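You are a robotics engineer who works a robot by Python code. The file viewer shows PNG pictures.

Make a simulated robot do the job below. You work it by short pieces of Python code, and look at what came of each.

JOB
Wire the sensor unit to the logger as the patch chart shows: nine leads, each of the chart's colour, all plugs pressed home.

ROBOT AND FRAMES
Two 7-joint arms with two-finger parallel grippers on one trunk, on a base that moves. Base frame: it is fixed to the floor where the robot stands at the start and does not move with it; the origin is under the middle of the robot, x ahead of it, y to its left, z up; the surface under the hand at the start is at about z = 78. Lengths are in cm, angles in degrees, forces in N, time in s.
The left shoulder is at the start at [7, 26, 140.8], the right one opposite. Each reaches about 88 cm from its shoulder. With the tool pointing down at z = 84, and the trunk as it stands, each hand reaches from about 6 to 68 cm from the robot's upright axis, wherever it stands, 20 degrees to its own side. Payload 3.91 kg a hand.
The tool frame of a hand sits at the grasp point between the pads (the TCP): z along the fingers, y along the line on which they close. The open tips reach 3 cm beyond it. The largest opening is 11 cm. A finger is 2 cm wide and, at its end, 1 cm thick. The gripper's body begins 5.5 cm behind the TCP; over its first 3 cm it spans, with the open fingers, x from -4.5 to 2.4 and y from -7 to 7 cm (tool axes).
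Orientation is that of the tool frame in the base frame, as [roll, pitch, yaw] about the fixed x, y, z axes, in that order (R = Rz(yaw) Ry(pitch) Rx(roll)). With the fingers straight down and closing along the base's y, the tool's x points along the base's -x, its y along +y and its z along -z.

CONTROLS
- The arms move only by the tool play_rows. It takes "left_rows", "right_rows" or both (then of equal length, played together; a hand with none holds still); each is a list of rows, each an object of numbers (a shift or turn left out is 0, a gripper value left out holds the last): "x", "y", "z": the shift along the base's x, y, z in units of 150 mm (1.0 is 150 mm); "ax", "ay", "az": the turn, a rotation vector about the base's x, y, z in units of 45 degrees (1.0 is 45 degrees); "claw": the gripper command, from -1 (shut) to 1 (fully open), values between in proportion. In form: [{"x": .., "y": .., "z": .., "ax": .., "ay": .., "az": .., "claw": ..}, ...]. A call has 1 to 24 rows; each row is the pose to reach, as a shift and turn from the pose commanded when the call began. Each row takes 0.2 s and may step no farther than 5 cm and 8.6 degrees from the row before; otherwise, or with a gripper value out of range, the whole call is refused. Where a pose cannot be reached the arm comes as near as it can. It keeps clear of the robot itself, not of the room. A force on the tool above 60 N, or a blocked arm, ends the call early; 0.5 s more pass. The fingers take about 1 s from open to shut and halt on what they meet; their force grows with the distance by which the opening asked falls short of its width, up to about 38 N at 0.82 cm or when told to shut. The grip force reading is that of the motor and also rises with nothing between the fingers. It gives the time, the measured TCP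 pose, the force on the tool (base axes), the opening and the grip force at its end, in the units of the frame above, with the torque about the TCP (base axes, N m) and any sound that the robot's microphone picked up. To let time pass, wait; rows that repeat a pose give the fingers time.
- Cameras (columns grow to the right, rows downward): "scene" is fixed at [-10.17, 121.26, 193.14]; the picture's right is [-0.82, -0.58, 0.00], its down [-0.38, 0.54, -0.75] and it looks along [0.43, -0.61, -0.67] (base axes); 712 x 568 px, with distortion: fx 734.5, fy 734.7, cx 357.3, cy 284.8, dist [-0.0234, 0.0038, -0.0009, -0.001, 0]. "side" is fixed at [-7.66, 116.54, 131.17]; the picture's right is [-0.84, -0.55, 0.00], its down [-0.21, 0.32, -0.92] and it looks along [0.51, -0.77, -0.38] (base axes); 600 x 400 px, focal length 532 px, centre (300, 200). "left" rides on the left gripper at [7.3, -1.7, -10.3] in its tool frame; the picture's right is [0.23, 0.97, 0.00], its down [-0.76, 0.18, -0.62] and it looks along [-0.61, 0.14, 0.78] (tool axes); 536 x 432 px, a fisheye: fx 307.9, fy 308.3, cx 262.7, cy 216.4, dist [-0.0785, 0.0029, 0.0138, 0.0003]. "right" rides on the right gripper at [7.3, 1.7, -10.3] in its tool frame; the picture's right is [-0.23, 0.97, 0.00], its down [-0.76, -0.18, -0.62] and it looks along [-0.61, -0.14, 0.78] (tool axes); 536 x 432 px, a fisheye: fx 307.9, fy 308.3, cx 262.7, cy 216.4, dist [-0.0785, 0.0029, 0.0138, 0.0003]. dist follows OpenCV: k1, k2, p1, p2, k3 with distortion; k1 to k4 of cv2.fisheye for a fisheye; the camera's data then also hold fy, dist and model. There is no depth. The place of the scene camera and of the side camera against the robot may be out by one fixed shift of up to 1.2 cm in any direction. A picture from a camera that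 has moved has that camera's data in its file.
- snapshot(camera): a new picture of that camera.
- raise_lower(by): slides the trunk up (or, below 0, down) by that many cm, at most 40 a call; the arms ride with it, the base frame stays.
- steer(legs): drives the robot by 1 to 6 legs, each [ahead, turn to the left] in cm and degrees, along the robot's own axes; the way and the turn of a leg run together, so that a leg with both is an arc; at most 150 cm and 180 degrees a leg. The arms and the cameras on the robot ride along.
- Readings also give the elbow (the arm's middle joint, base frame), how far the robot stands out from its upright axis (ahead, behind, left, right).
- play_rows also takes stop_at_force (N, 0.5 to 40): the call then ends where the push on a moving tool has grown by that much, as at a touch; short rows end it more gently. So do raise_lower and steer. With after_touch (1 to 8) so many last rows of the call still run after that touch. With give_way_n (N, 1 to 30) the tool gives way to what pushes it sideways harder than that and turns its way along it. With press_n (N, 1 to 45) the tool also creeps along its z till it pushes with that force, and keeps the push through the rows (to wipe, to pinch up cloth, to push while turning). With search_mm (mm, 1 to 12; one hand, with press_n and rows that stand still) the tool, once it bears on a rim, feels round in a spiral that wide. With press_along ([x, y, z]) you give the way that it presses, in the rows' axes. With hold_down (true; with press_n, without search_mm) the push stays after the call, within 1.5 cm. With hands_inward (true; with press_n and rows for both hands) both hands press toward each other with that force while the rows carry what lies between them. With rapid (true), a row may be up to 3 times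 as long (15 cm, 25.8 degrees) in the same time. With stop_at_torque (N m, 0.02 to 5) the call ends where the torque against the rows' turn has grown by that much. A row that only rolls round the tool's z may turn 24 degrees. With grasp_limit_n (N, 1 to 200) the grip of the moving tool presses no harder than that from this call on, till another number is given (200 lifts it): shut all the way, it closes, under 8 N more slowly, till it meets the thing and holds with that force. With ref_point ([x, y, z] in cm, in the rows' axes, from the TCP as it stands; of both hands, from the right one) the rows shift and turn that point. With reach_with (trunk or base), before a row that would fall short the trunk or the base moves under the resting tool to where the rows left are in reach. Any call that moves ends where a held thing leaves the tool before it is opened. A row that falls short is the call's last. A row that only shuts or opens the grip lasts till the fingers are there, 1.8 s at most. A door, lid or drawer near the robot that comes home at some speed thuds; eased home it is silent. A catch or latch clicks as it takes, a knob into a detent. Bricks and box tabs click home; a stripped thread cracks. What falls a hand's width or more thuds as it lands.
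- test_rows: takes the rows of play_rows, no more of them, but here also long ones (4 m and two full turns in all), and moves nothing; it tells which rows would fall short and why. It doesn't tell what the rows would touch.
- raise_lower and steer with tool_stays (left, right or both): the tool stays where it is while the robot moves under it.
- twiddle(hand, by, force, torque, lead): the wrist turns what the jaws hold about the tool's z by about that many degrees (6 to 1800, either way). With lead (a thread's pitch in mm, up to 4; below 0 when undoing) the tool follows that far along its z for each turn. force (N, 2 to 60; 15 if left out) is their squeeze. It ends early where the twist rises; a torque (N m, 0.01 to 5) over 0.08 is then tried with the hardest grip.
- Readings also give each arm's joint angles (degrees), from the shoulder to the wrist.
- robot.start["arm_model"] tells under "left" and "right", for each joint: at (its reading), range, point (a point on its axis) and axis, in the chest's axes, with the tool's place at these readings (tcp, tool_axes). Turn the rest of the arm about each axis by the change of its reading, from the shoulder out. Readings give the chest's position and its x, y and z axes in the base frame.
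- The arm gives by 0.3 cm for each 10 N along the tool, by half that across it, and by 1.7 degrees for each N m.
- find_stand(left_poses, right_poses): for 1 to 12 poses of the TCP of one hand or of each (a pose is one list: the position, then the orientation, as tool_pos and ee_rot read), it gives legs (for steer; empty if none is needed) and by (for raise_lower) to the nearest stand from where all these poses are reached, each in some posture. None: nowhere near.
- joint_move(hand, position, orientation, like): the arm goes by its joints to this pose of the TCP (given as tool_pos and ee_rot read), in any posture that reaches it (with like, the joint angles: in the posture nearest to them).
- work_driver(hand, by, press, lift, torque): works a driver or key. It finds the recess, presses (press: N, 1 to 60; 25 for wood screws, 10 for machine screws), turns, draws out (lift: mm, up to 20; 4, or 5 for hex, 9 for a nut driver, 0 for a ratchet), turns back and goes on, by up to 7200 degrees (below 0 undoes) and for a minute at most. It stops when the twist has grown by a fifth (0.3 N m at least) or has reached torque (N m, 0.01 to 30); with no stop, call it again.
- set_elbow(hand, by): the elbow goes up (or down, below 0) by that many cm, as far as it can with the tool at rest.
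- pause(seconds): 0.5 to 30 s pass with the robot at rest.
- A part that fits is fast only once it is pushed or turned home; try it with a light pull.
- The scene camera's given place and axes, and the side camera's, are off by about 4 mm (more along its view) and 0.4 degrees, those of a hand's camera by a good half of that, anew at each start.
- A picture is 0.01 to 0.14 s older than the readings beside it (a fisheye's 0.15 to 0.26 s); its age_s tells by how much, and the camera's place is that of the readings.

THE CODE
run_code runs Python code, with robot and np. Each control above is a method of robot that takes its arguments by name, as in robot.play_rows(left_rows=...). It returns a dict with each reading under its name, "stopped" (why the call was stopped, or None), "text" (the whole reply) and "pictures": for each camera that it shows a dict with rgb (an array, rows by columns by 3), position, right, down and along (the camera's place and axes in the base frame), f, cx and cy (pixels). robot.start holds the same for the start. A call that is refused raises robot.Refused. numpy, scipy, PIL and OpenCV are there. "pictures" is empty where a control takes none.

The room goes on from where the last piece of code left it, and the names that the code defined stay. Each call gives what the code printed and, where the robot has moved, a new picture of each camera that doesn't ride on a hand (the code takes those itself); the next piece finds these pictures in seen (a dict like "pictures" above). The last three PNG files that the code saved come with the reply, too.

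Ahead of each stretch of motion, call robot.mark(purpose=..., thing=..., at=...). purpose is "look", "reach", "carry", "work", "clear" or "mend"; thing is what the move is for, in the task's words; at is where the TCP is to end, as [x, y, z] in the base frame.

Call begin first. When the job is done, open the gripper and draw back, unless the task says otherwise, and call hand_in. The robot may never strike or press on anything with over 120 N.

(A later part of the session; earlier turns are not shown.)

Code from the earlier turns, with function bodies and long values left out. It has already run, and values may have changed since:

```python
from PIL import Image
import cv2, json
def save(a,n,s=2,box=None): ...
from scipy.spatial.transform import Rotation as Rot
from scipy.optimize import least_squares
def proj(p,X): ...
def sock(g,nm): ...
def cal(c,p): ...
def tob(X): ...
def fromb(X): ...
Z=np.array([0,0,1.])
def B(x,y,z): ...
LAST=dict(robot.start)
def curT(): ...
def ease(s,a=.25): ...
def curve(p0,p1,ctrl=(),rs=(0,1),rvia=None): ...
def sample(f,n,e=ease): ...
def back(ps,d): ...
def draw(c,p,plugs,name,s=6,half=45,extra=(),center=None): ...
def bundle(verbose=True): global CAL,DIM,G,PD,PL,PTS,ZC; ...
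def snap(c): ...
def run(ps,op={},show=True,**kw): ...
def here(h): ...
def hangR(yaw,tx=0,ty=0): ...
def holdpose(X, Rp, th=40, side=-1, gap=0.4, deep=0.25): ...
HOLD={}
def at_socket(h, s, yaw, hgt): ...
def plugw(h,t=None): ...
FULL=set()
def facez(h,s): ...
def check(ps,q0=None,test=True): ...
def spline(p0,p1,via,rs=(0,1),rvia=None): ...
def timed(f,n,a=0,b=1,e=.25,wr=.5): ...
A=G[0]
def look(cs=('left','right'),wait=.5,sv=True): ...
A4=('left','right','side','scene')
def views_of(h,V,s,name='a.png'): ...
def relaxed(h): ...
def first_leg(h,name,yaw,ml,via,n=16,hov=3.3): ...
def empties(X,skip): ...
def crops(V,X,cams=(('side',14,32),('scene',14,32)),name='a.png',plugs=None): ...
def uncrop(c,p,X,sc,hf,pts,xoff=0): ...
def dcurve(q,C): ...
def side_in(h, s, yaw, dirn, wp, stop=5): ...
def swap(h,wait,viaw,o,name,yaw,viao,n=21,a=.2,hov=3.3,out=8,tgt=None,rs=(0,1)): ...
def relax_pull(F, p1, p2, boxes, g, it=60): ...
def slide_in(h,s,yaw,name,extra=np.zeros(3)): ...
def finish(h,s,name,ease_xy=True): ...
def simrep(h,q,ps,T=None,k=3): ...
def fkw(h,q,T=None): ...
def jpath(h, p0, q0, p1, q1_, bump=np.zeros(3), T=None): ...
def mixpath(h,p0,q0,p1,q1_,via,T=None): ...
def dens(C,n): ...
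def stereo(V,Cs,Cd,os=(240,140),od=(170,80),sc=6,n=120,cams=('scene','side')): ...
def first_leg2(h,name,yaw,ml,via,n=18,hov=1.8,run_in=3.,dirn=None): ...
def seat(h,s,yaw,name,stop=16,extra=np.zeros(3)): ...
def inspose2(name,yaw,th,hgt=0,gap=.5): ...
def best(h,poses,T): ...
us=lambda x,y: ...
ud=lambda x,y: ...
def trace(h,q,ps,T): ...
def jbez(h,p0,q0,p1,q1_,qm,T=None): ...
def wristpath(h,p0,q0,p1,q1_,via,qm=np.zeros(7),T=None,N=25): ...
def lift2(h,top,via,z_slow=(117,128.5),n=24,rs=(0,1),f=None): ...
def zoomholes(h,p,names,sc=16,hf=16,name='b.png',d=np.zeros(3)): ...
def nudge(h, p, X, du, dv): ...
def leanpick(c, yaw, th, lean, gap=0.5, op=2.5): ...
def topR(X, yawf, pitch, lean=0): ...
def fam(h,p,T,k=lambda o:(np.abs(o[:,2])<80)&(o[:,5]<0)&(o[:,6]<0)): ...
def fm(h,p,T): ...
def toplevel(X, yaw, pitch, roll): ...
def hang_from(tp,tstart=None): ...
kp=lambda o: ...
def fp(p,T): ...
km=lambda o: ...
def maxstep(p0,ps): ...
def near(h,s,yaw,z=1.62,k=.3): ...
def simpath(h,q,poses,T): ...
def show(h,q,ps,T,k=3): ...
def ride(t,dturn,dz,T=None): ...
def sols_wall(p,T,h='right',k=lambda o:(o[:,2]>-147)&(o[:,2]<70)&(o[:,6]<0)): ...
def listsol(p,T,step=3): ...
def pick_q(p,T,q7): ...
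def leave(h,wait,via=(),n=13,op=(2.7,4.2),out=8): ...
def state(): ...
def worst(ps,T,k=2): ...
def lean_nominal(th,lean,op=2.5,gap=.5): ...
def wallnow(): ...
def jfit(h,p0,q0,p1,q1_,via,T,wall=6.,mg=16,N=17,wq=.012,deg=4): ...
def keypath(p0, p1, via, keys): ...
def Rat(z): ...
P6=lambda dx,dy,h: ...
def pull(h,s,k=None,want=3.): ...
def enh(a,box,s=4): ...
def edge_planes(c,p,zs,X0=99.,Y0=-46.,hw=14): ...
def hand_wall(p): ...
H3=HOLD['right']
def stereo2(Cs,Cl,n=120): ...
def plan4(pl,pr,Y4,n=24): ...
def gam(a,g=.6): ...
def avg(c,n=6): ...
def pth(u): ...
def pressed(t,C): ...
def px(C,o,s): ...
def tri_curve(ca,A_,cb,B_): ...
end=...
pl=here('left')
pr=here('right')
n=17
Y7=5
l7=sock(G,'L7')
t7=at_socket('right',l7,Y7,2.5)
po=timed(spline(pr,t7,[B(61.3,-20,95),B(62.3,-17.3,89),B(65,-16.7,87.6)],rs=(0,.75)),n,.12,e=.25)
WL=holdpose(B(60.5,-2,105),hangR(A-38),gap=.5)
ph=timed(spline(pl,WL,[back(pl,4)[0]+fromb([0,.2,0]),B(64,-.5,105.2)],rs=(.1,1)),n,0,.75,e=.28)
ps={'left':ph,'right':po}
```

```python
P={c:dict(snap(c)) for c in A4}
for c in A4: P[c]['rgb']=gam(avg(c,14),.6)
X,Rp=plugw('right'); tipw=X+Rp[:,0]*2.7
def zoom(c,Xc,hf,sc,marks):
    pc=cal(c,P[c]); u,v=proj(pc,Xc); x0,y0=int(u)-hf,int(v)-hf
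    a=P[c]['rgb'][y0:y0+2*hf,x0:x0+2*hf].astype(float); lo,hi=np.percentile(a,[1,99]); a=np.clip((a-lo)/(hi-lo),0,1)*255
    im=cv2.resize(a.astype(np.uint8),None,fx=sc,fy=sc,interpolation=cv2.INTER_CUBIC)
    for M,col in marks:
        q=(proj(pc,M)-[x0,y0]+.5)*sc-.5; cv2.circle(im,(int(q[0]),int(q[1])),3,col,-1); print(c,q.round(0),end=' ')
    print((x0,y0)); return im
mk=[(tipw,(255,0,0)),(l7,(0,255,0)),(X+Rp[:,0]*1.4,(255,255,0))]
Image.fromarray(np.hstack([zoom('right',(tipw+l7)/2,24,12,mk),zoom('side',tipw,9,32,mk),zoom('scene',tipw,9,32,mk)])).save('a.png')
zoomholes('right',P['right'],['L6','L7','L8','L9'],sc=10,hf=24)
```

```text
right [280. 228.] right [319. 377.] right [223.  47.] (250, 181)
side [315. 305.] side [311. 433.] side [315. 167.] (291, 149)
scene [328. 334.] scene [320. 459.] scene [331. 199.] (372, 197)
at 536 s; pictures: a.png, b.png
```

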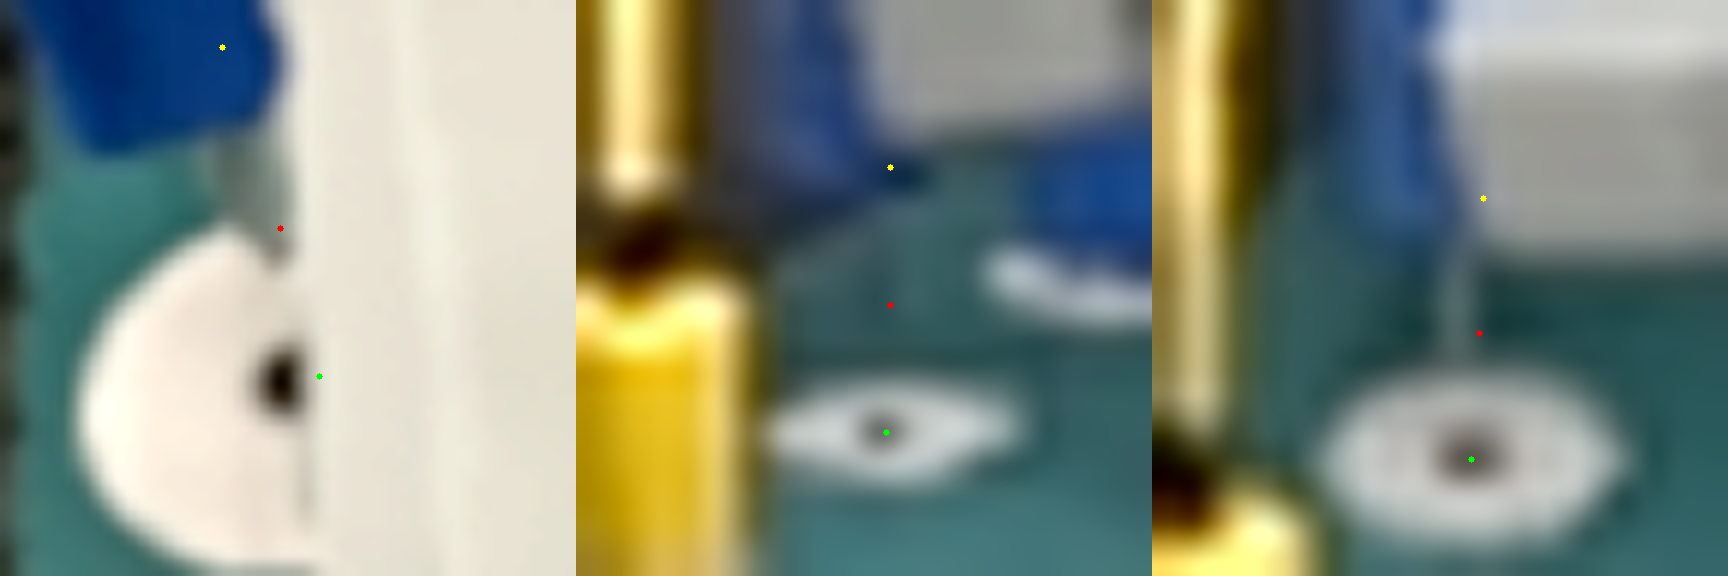

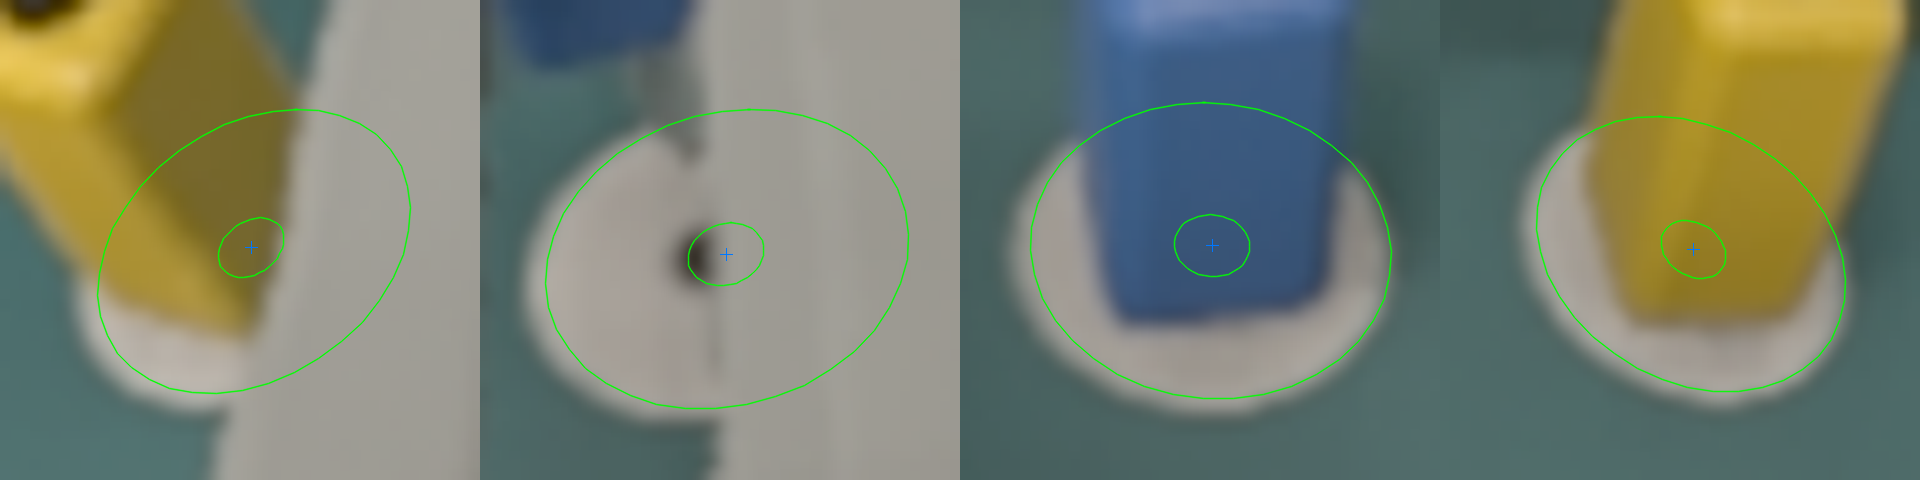

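```python
pr_,ps_=cal('right',P['right']),cal('scene',P['scene']); t0=tipw-Rp[:,0]*.2
def res(d):
    a=proj(pr_,t0+d)-proj(pr_,t0); b=proj(ps_,t0+d)-proj(ps_,t0)
    return np.r_[(a-[.15,1.3])/.6,(b[0]+.63)/.2,d[2]/.35]
sol=least_squares(res,np.zeros(3)); print('offset of the true pin (bench)',tob(sol.x),sol.fun.round(1),np.sqrt(np.diag(np.linalg.inv(sol.jac.T@sol.jac))))
print('socket by right cam',tob(nudge('right',P['right'],l7,-.9,.5)-l7))
im=[draw(c,P[c],[(X+sol.x,Rp)],None,sc,hf,[l7]) for c,sc,hf in(('right',6,40),('side',24,10),('scene',24,10),('left',12,20))]
Image.fromarray(np.hstack(im)).save('a.png')
```

```text
offset of the true pin (bench) [ 0.14  0.05 -0.28] [-0.1 -0.1  0.1 -0.8] [0.05 0.03 0.08]
socket by right cam [-0.03  0.05  0.  ]
at 536 s; pictures: a.png
```

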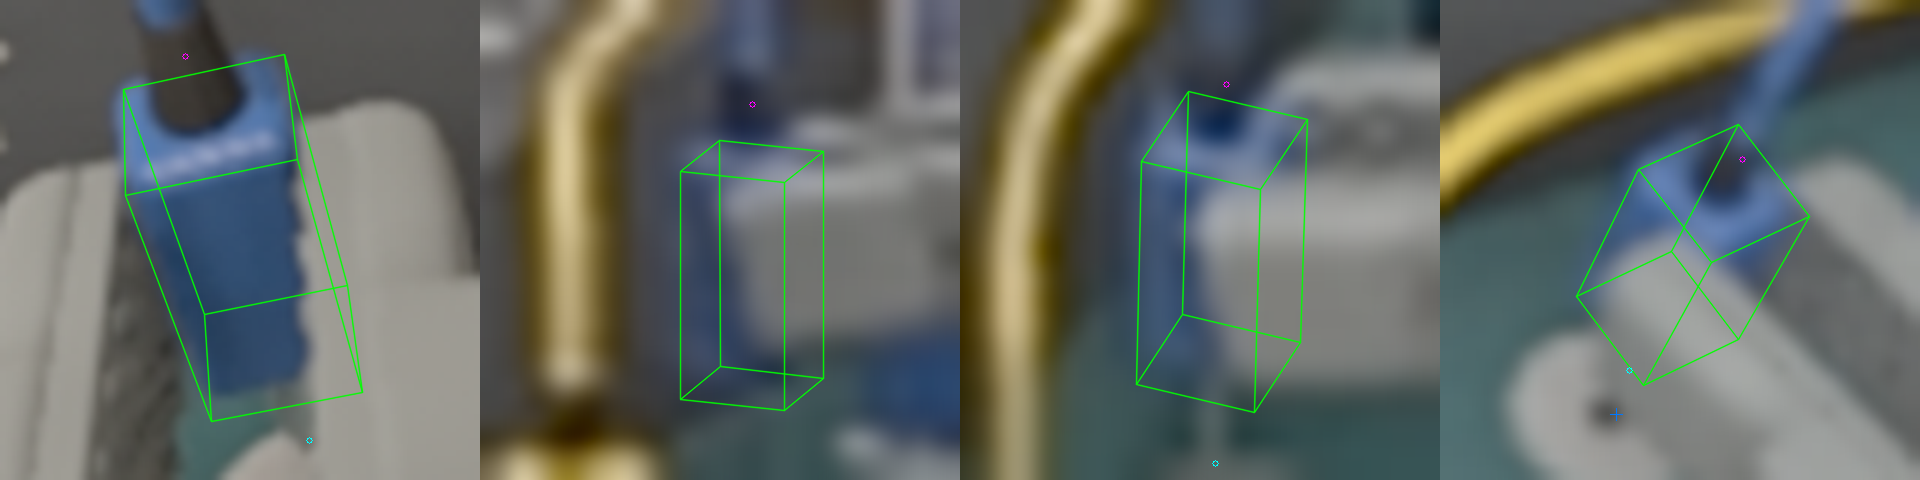

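```python
dl=fromb([.13,.05,-.15]); HOLD['right']=(H3[0]+here('right')[1].T@dl,H3[1]); s=l7; print(facez('right',s))
robot.mark(purpose='work',thing='blue lead plug into logger socket 7',at=at_socket('right',s,Y7,0)[0].tolist())
near('right',s,Y7,z=1.65)
z0=facez('right',s)[2]
r=run({'right':[at_socket('right',s,Y7,z) for z in(z0-.05,z0-.2,1.2,.85,.55)]},show=False,stop_at_force=4); f=facez('right',s); print('lower',f,r['right_contact_force'],r['stopped'])
if f[2]<1.0: ok=finish('right',s,'L7'); print(ok)
V=look(A4,wait=0); views_of('right',V,s)
```

```text
[0.11 0.01 2.35]
near [0.19 0.07 1.67]
lower [0.08 0.03 0.8 ] [1.6, -1.1, -0.9] stopped in row 5 (right hand): the force on the tool changed by as much as was asked; the commanded pose now lies on the row's line, as far along as the tool got
press: face [ 0.09  0.04 -0.06] F [1.3, -1.6, 9.5] heard snap | None
pull: face [-0.04  0.18 -0.13] F [3.57, 1.51, -2.88] [4.4, 2.8, -3.8] heard None
held
True
at 541 s; pictures: scene, side, l.png, r.png, a.png
```

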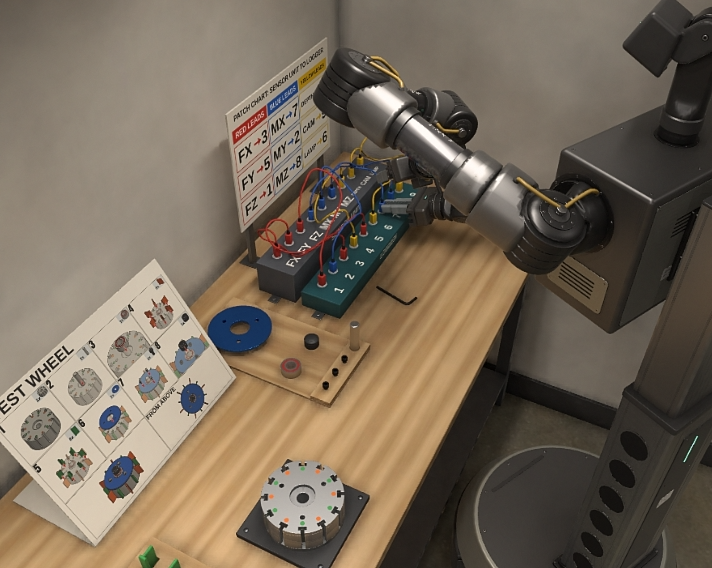

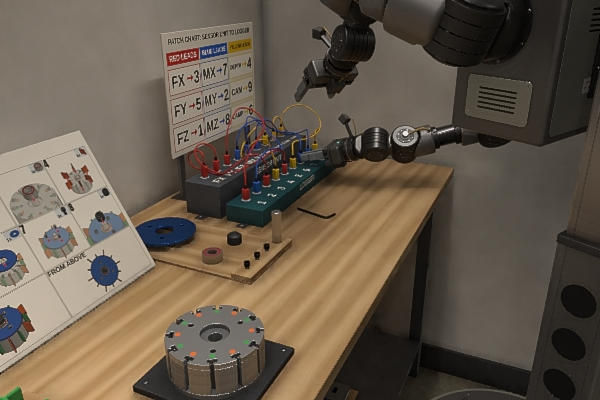

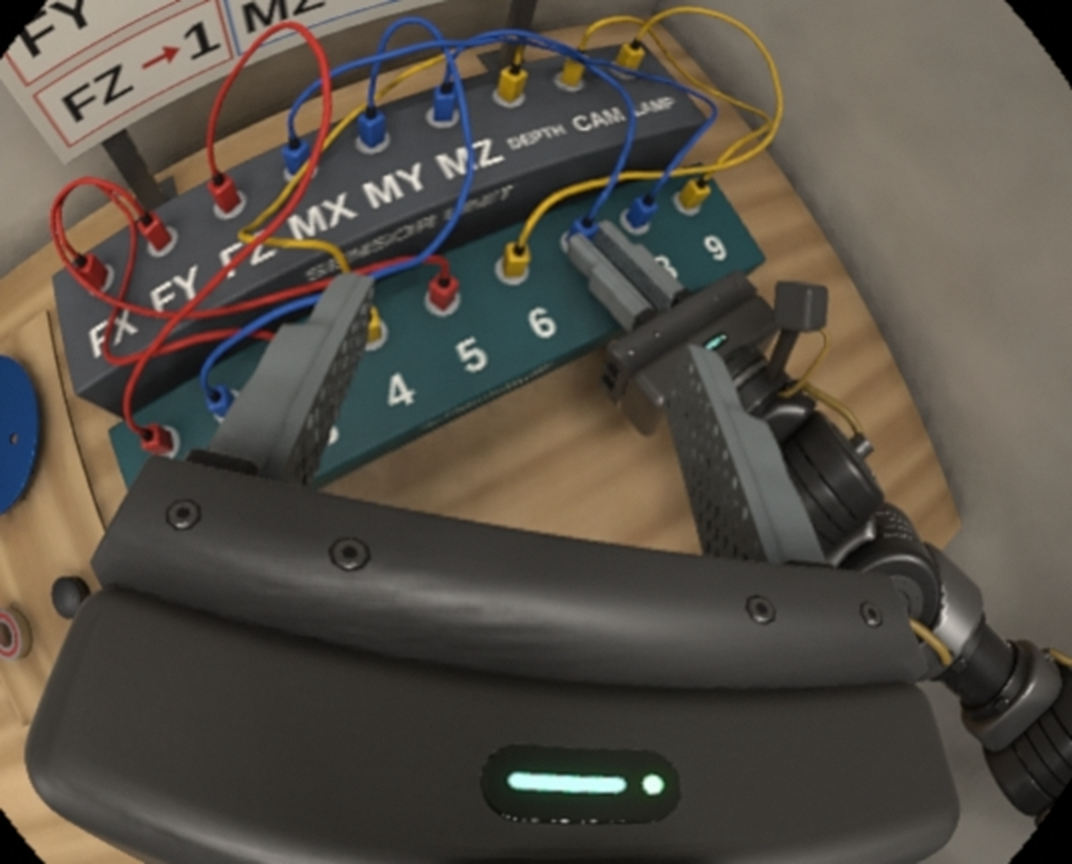

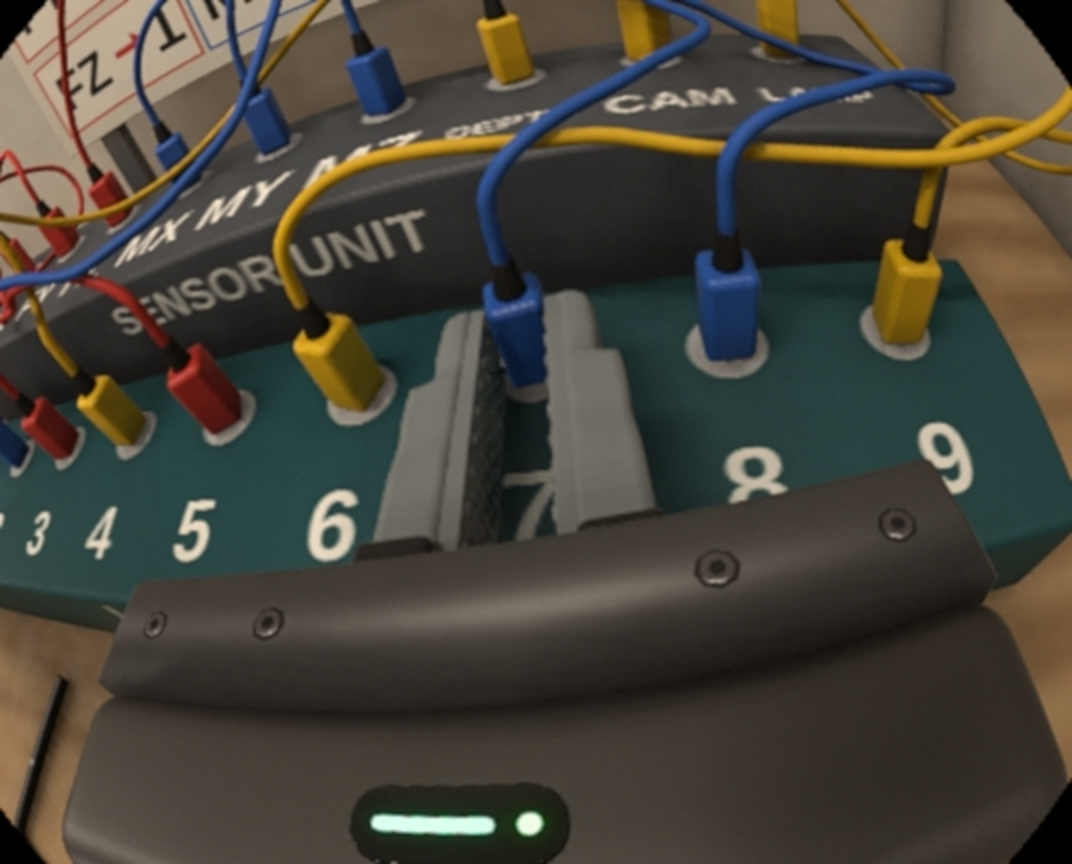

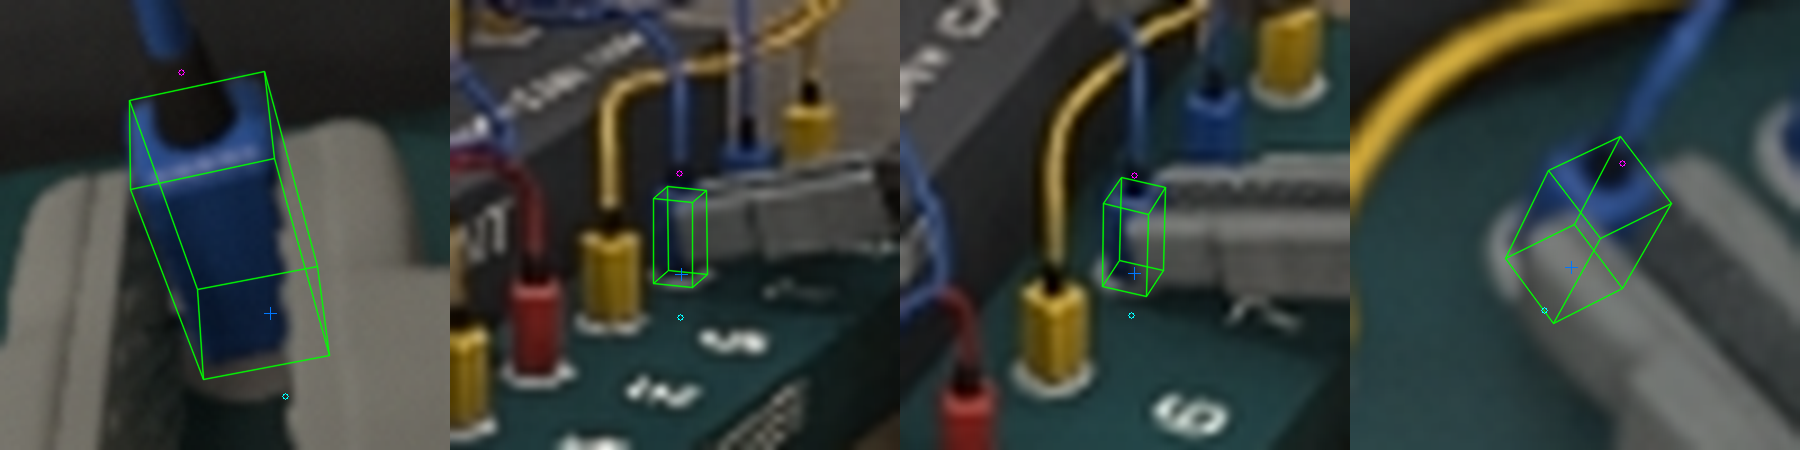

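```python
p0=relaxed('right'); end=(B(54.5,-18,92),Rot.from_rotvec(np.radians(-8)*Z).as_matrix()@p0[1])
ph=[p0,p0,p0]+sample(curve(p0,end,[back(p0,7)[0]],rs=(.35,1)),9,lambda s:ease(s,.3))
ok=check({'right':ph}); q=show('right',LAST['right_joint angles'],ph,curT(),3)
if ok:
    robot.mark(purpose='clear',thing='blue lead plug in logger socket 7',at=end[0].tolist())
    r=run({'right':ph},{'right':[None]+[2.6]*6+[3.7,5,6.3,7.4,8]})
    V=look(A4,wait=3)
    save(gam(avg('side',6),.75),'c.png',7,(175,85,350,235))
```

```text
sim right 12 q [  29.   20.  -68.  105.   29.  -42. -153.] err 0.0 marg 19 elb [ 11. -33.  94.] wall 7 chart 21 low 84
arm gap 15.6 at row 8
test: every row is in reach steps True
  2 [ 68. -16.  85.] [  40    5  -67   64   12  -17 -139] e0.0 m28 elb [ 21. -28.  97.] j5 [ 42. -20.  90.] wall 12.1
  5 [ 64. -17.  86.] [  37   11  -67   76   13  -22 -140] e0.0 m32 elb [ 18. -30.  96.] j5 [ 38. -21.  91.] wall 9.6
  8 [ 58. -17.  89.] [  32   17  -68   95   22  -35 -147] e0.0 m25 elb [ 13. -33.  94.] j5 [ 32. -20.  93.] wall 7.2
  11 [ 54. -18.  92.] [  29   20  -68  105   29  -42 -153] e0.0 m18 elb [ 11. -33.  94.] j5 [ 29. -19.  94.] wall 6.5
t 544.2 stopped None chest [  4.16  10.87 124.95]
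  right posB [ 54.33 -18.2   92.06] rot [-179.8, -74.6, 5.3] F [-0.6, 0.5, -0.2] open 7.95 gf 0.0 q [  30.   20.  -68.  105.   29.  -42. -152.] elbB [ 10. -33.  94.]
  extra {"right joints allow a turn about the tool's z of": [190.0, -60.0]}
at 547 s; pictures: scene, side, l.png, r.png, c.png
```

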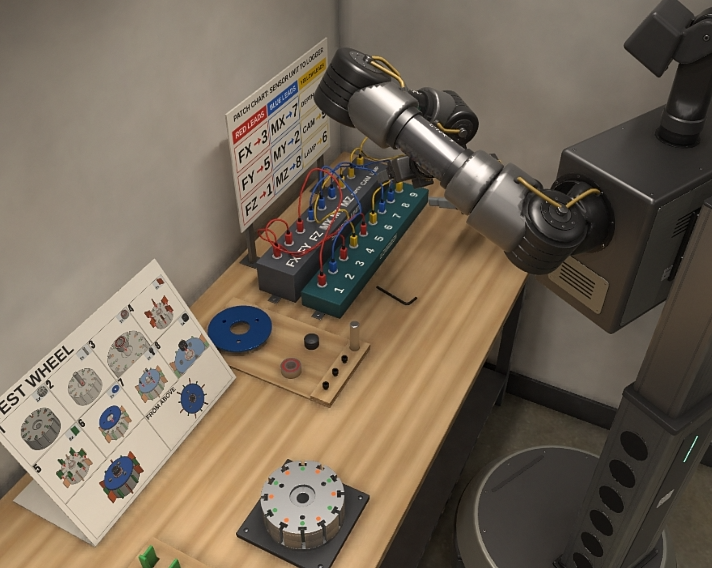

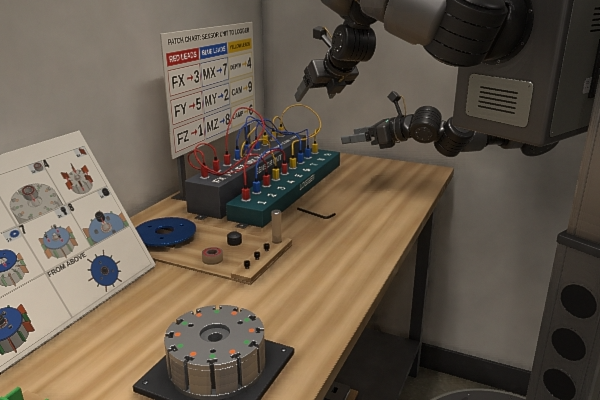

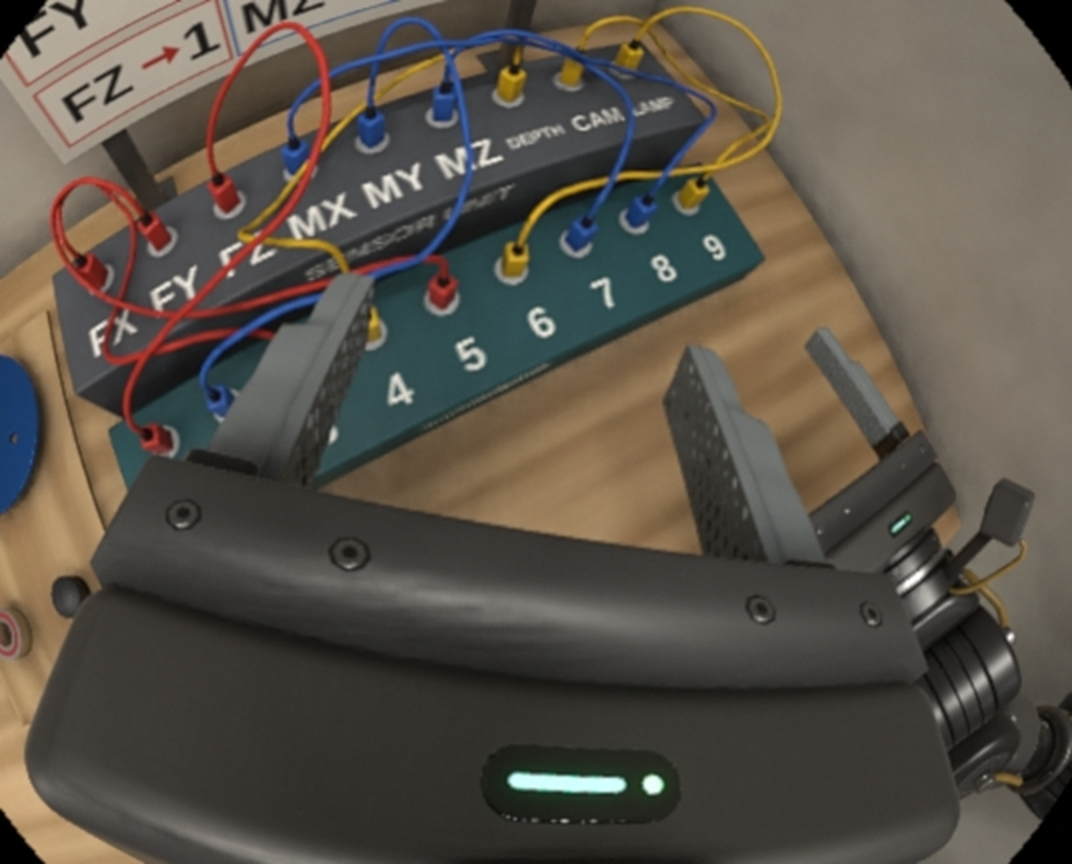

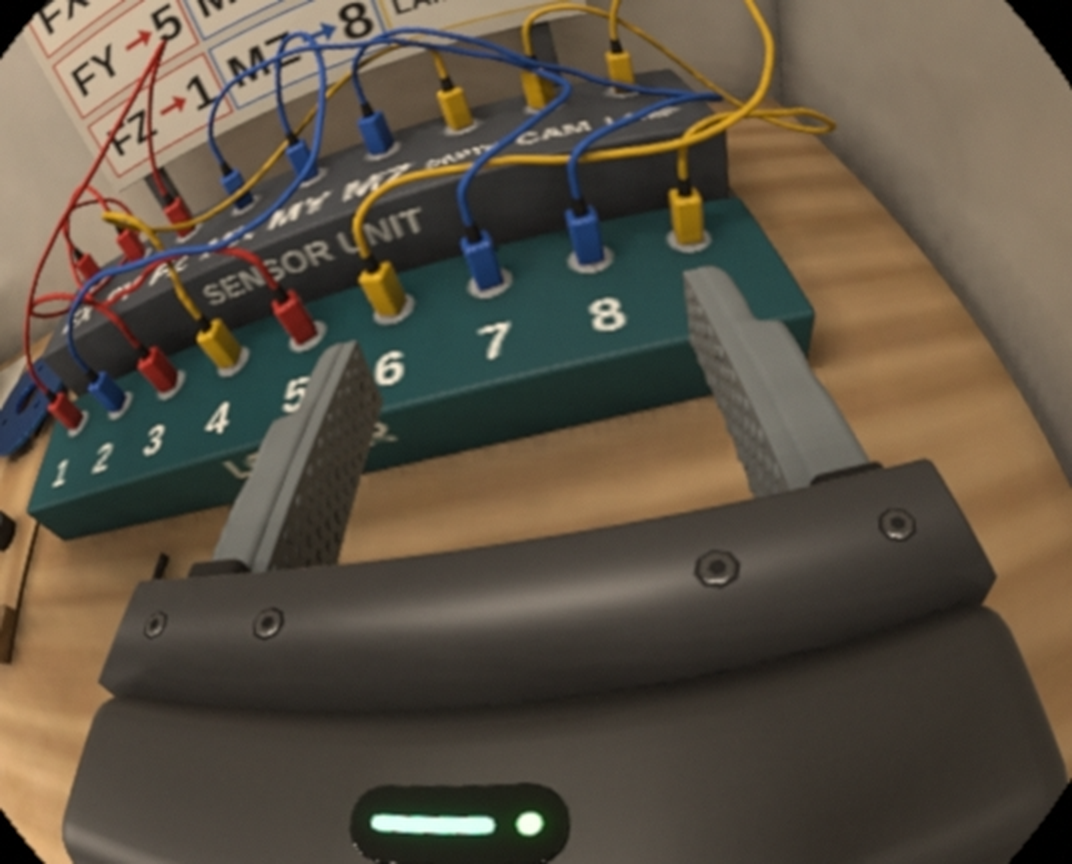

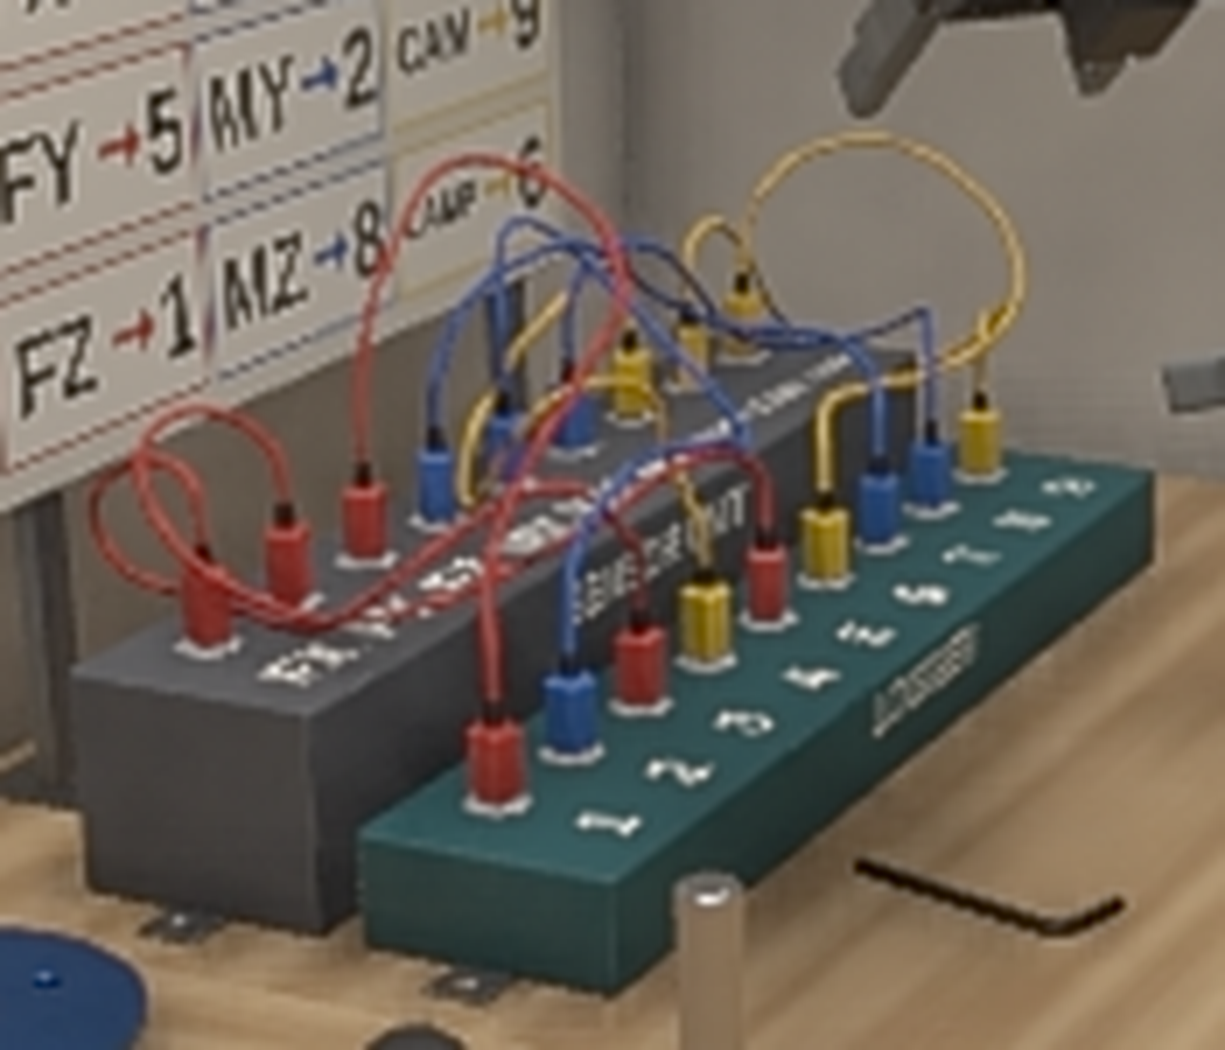

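```python
P={c:dict(snap(c)) for c in A4}
for c in A4: P[c]['rgb']=gam(avg(c,8),.75)
rows=[]
for r_ in 'SL':
    for c,hf,sc in(('side',11,9),('scene',11,9),('right',25,4)):
        ims=[]
        for i in range(1,10):
            S_0=sock(G,r_+str(i)); pc=cal(c,P[c]); u,v=proj(pc,S_0+Z*1.5); x0,y0=int(u)-hf,int(v)-hf
            a=np.pad(P[c]['rgb'],((40,40),(40,40),(0,0)))[y0+40:y0+40+2*hf,x0+40:x0+40+2*hf]; im=cv2.resize(a,(198,198),interpolation=cv2.INTER_CUBIC); k=198/(2*hf)
            for z,col in((0,(0,255,0)),(2.8,(255,255,255))):
                q=(proj(pc,S_0+Z*z)-[x0,y0]+.5)*k; cv2.circle(im,(int(q[0]),int(q[1])),2,col,-1)
            cv2.putText(im,r_+str(i),(3,14),0,.5,(255,255,255),1); ims.append(im)
        rows.append(np.hstack(ims))
Image.fromarray(np.vstack(rows)).save('a.png')
s0=robot.start['pictures']['scene']['rgb']; Image.fromarray(np.hstack([s0,snap('scene')['rgb']])).save('b.png')
print(sorted(FULL),len(FULL),LAST['left_opening'],LAST['right_opening'])
```

```text
['L1', 'L2', 'L3', 'L4', 'L5', 'L6', 'L7', 'L8', 'L9', 'S1', 'S2', 'S3', 'S4', 'S5', 'S6', 'S7', 'S8', 'S9'] 18 8.0 7.95
at 547 s; pictures: a.png, b.png
```

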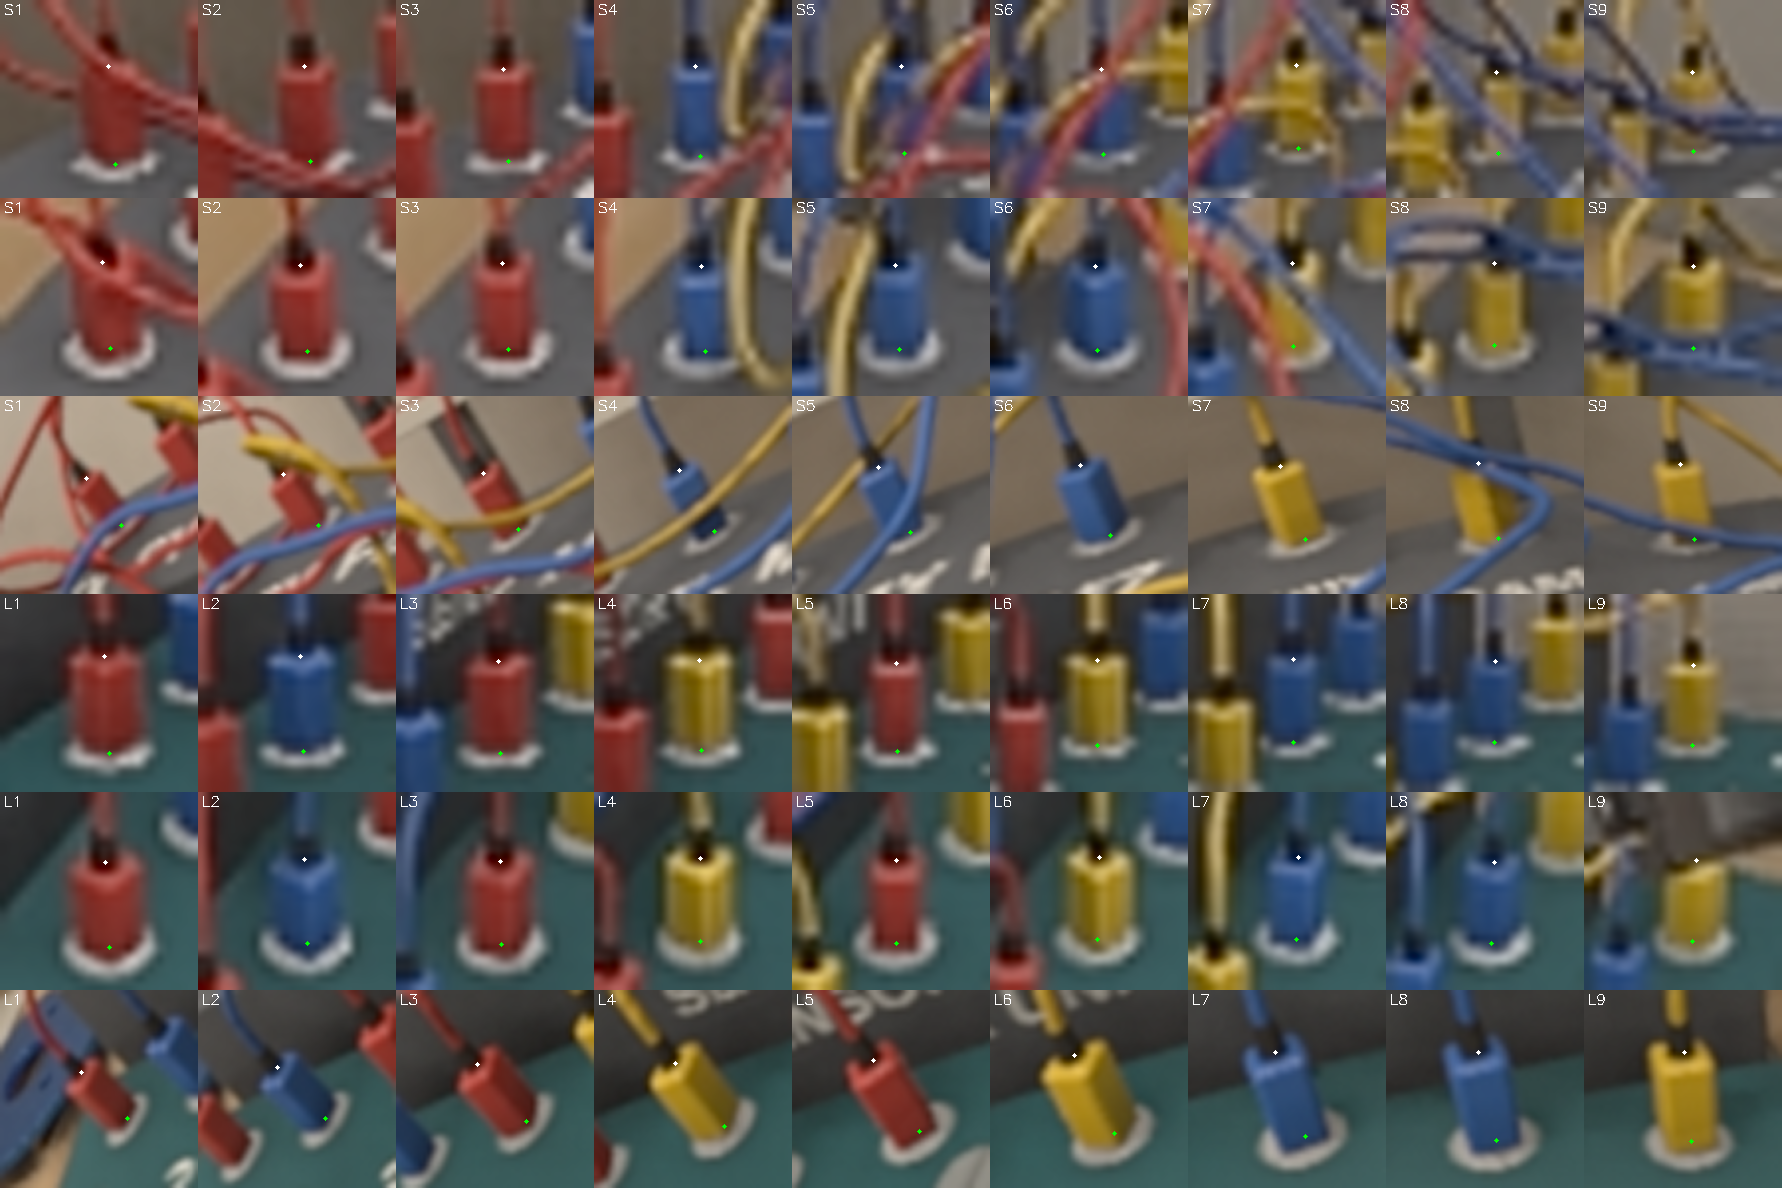

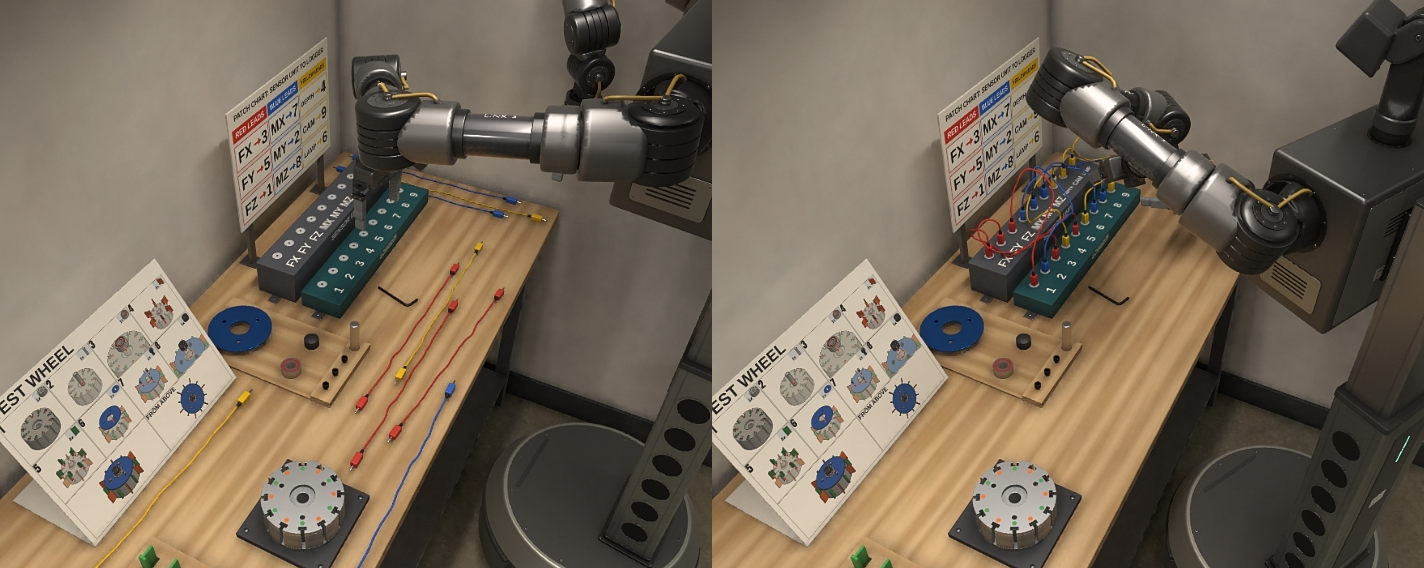

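Request:
hand_in()

```text
Handed in.
```

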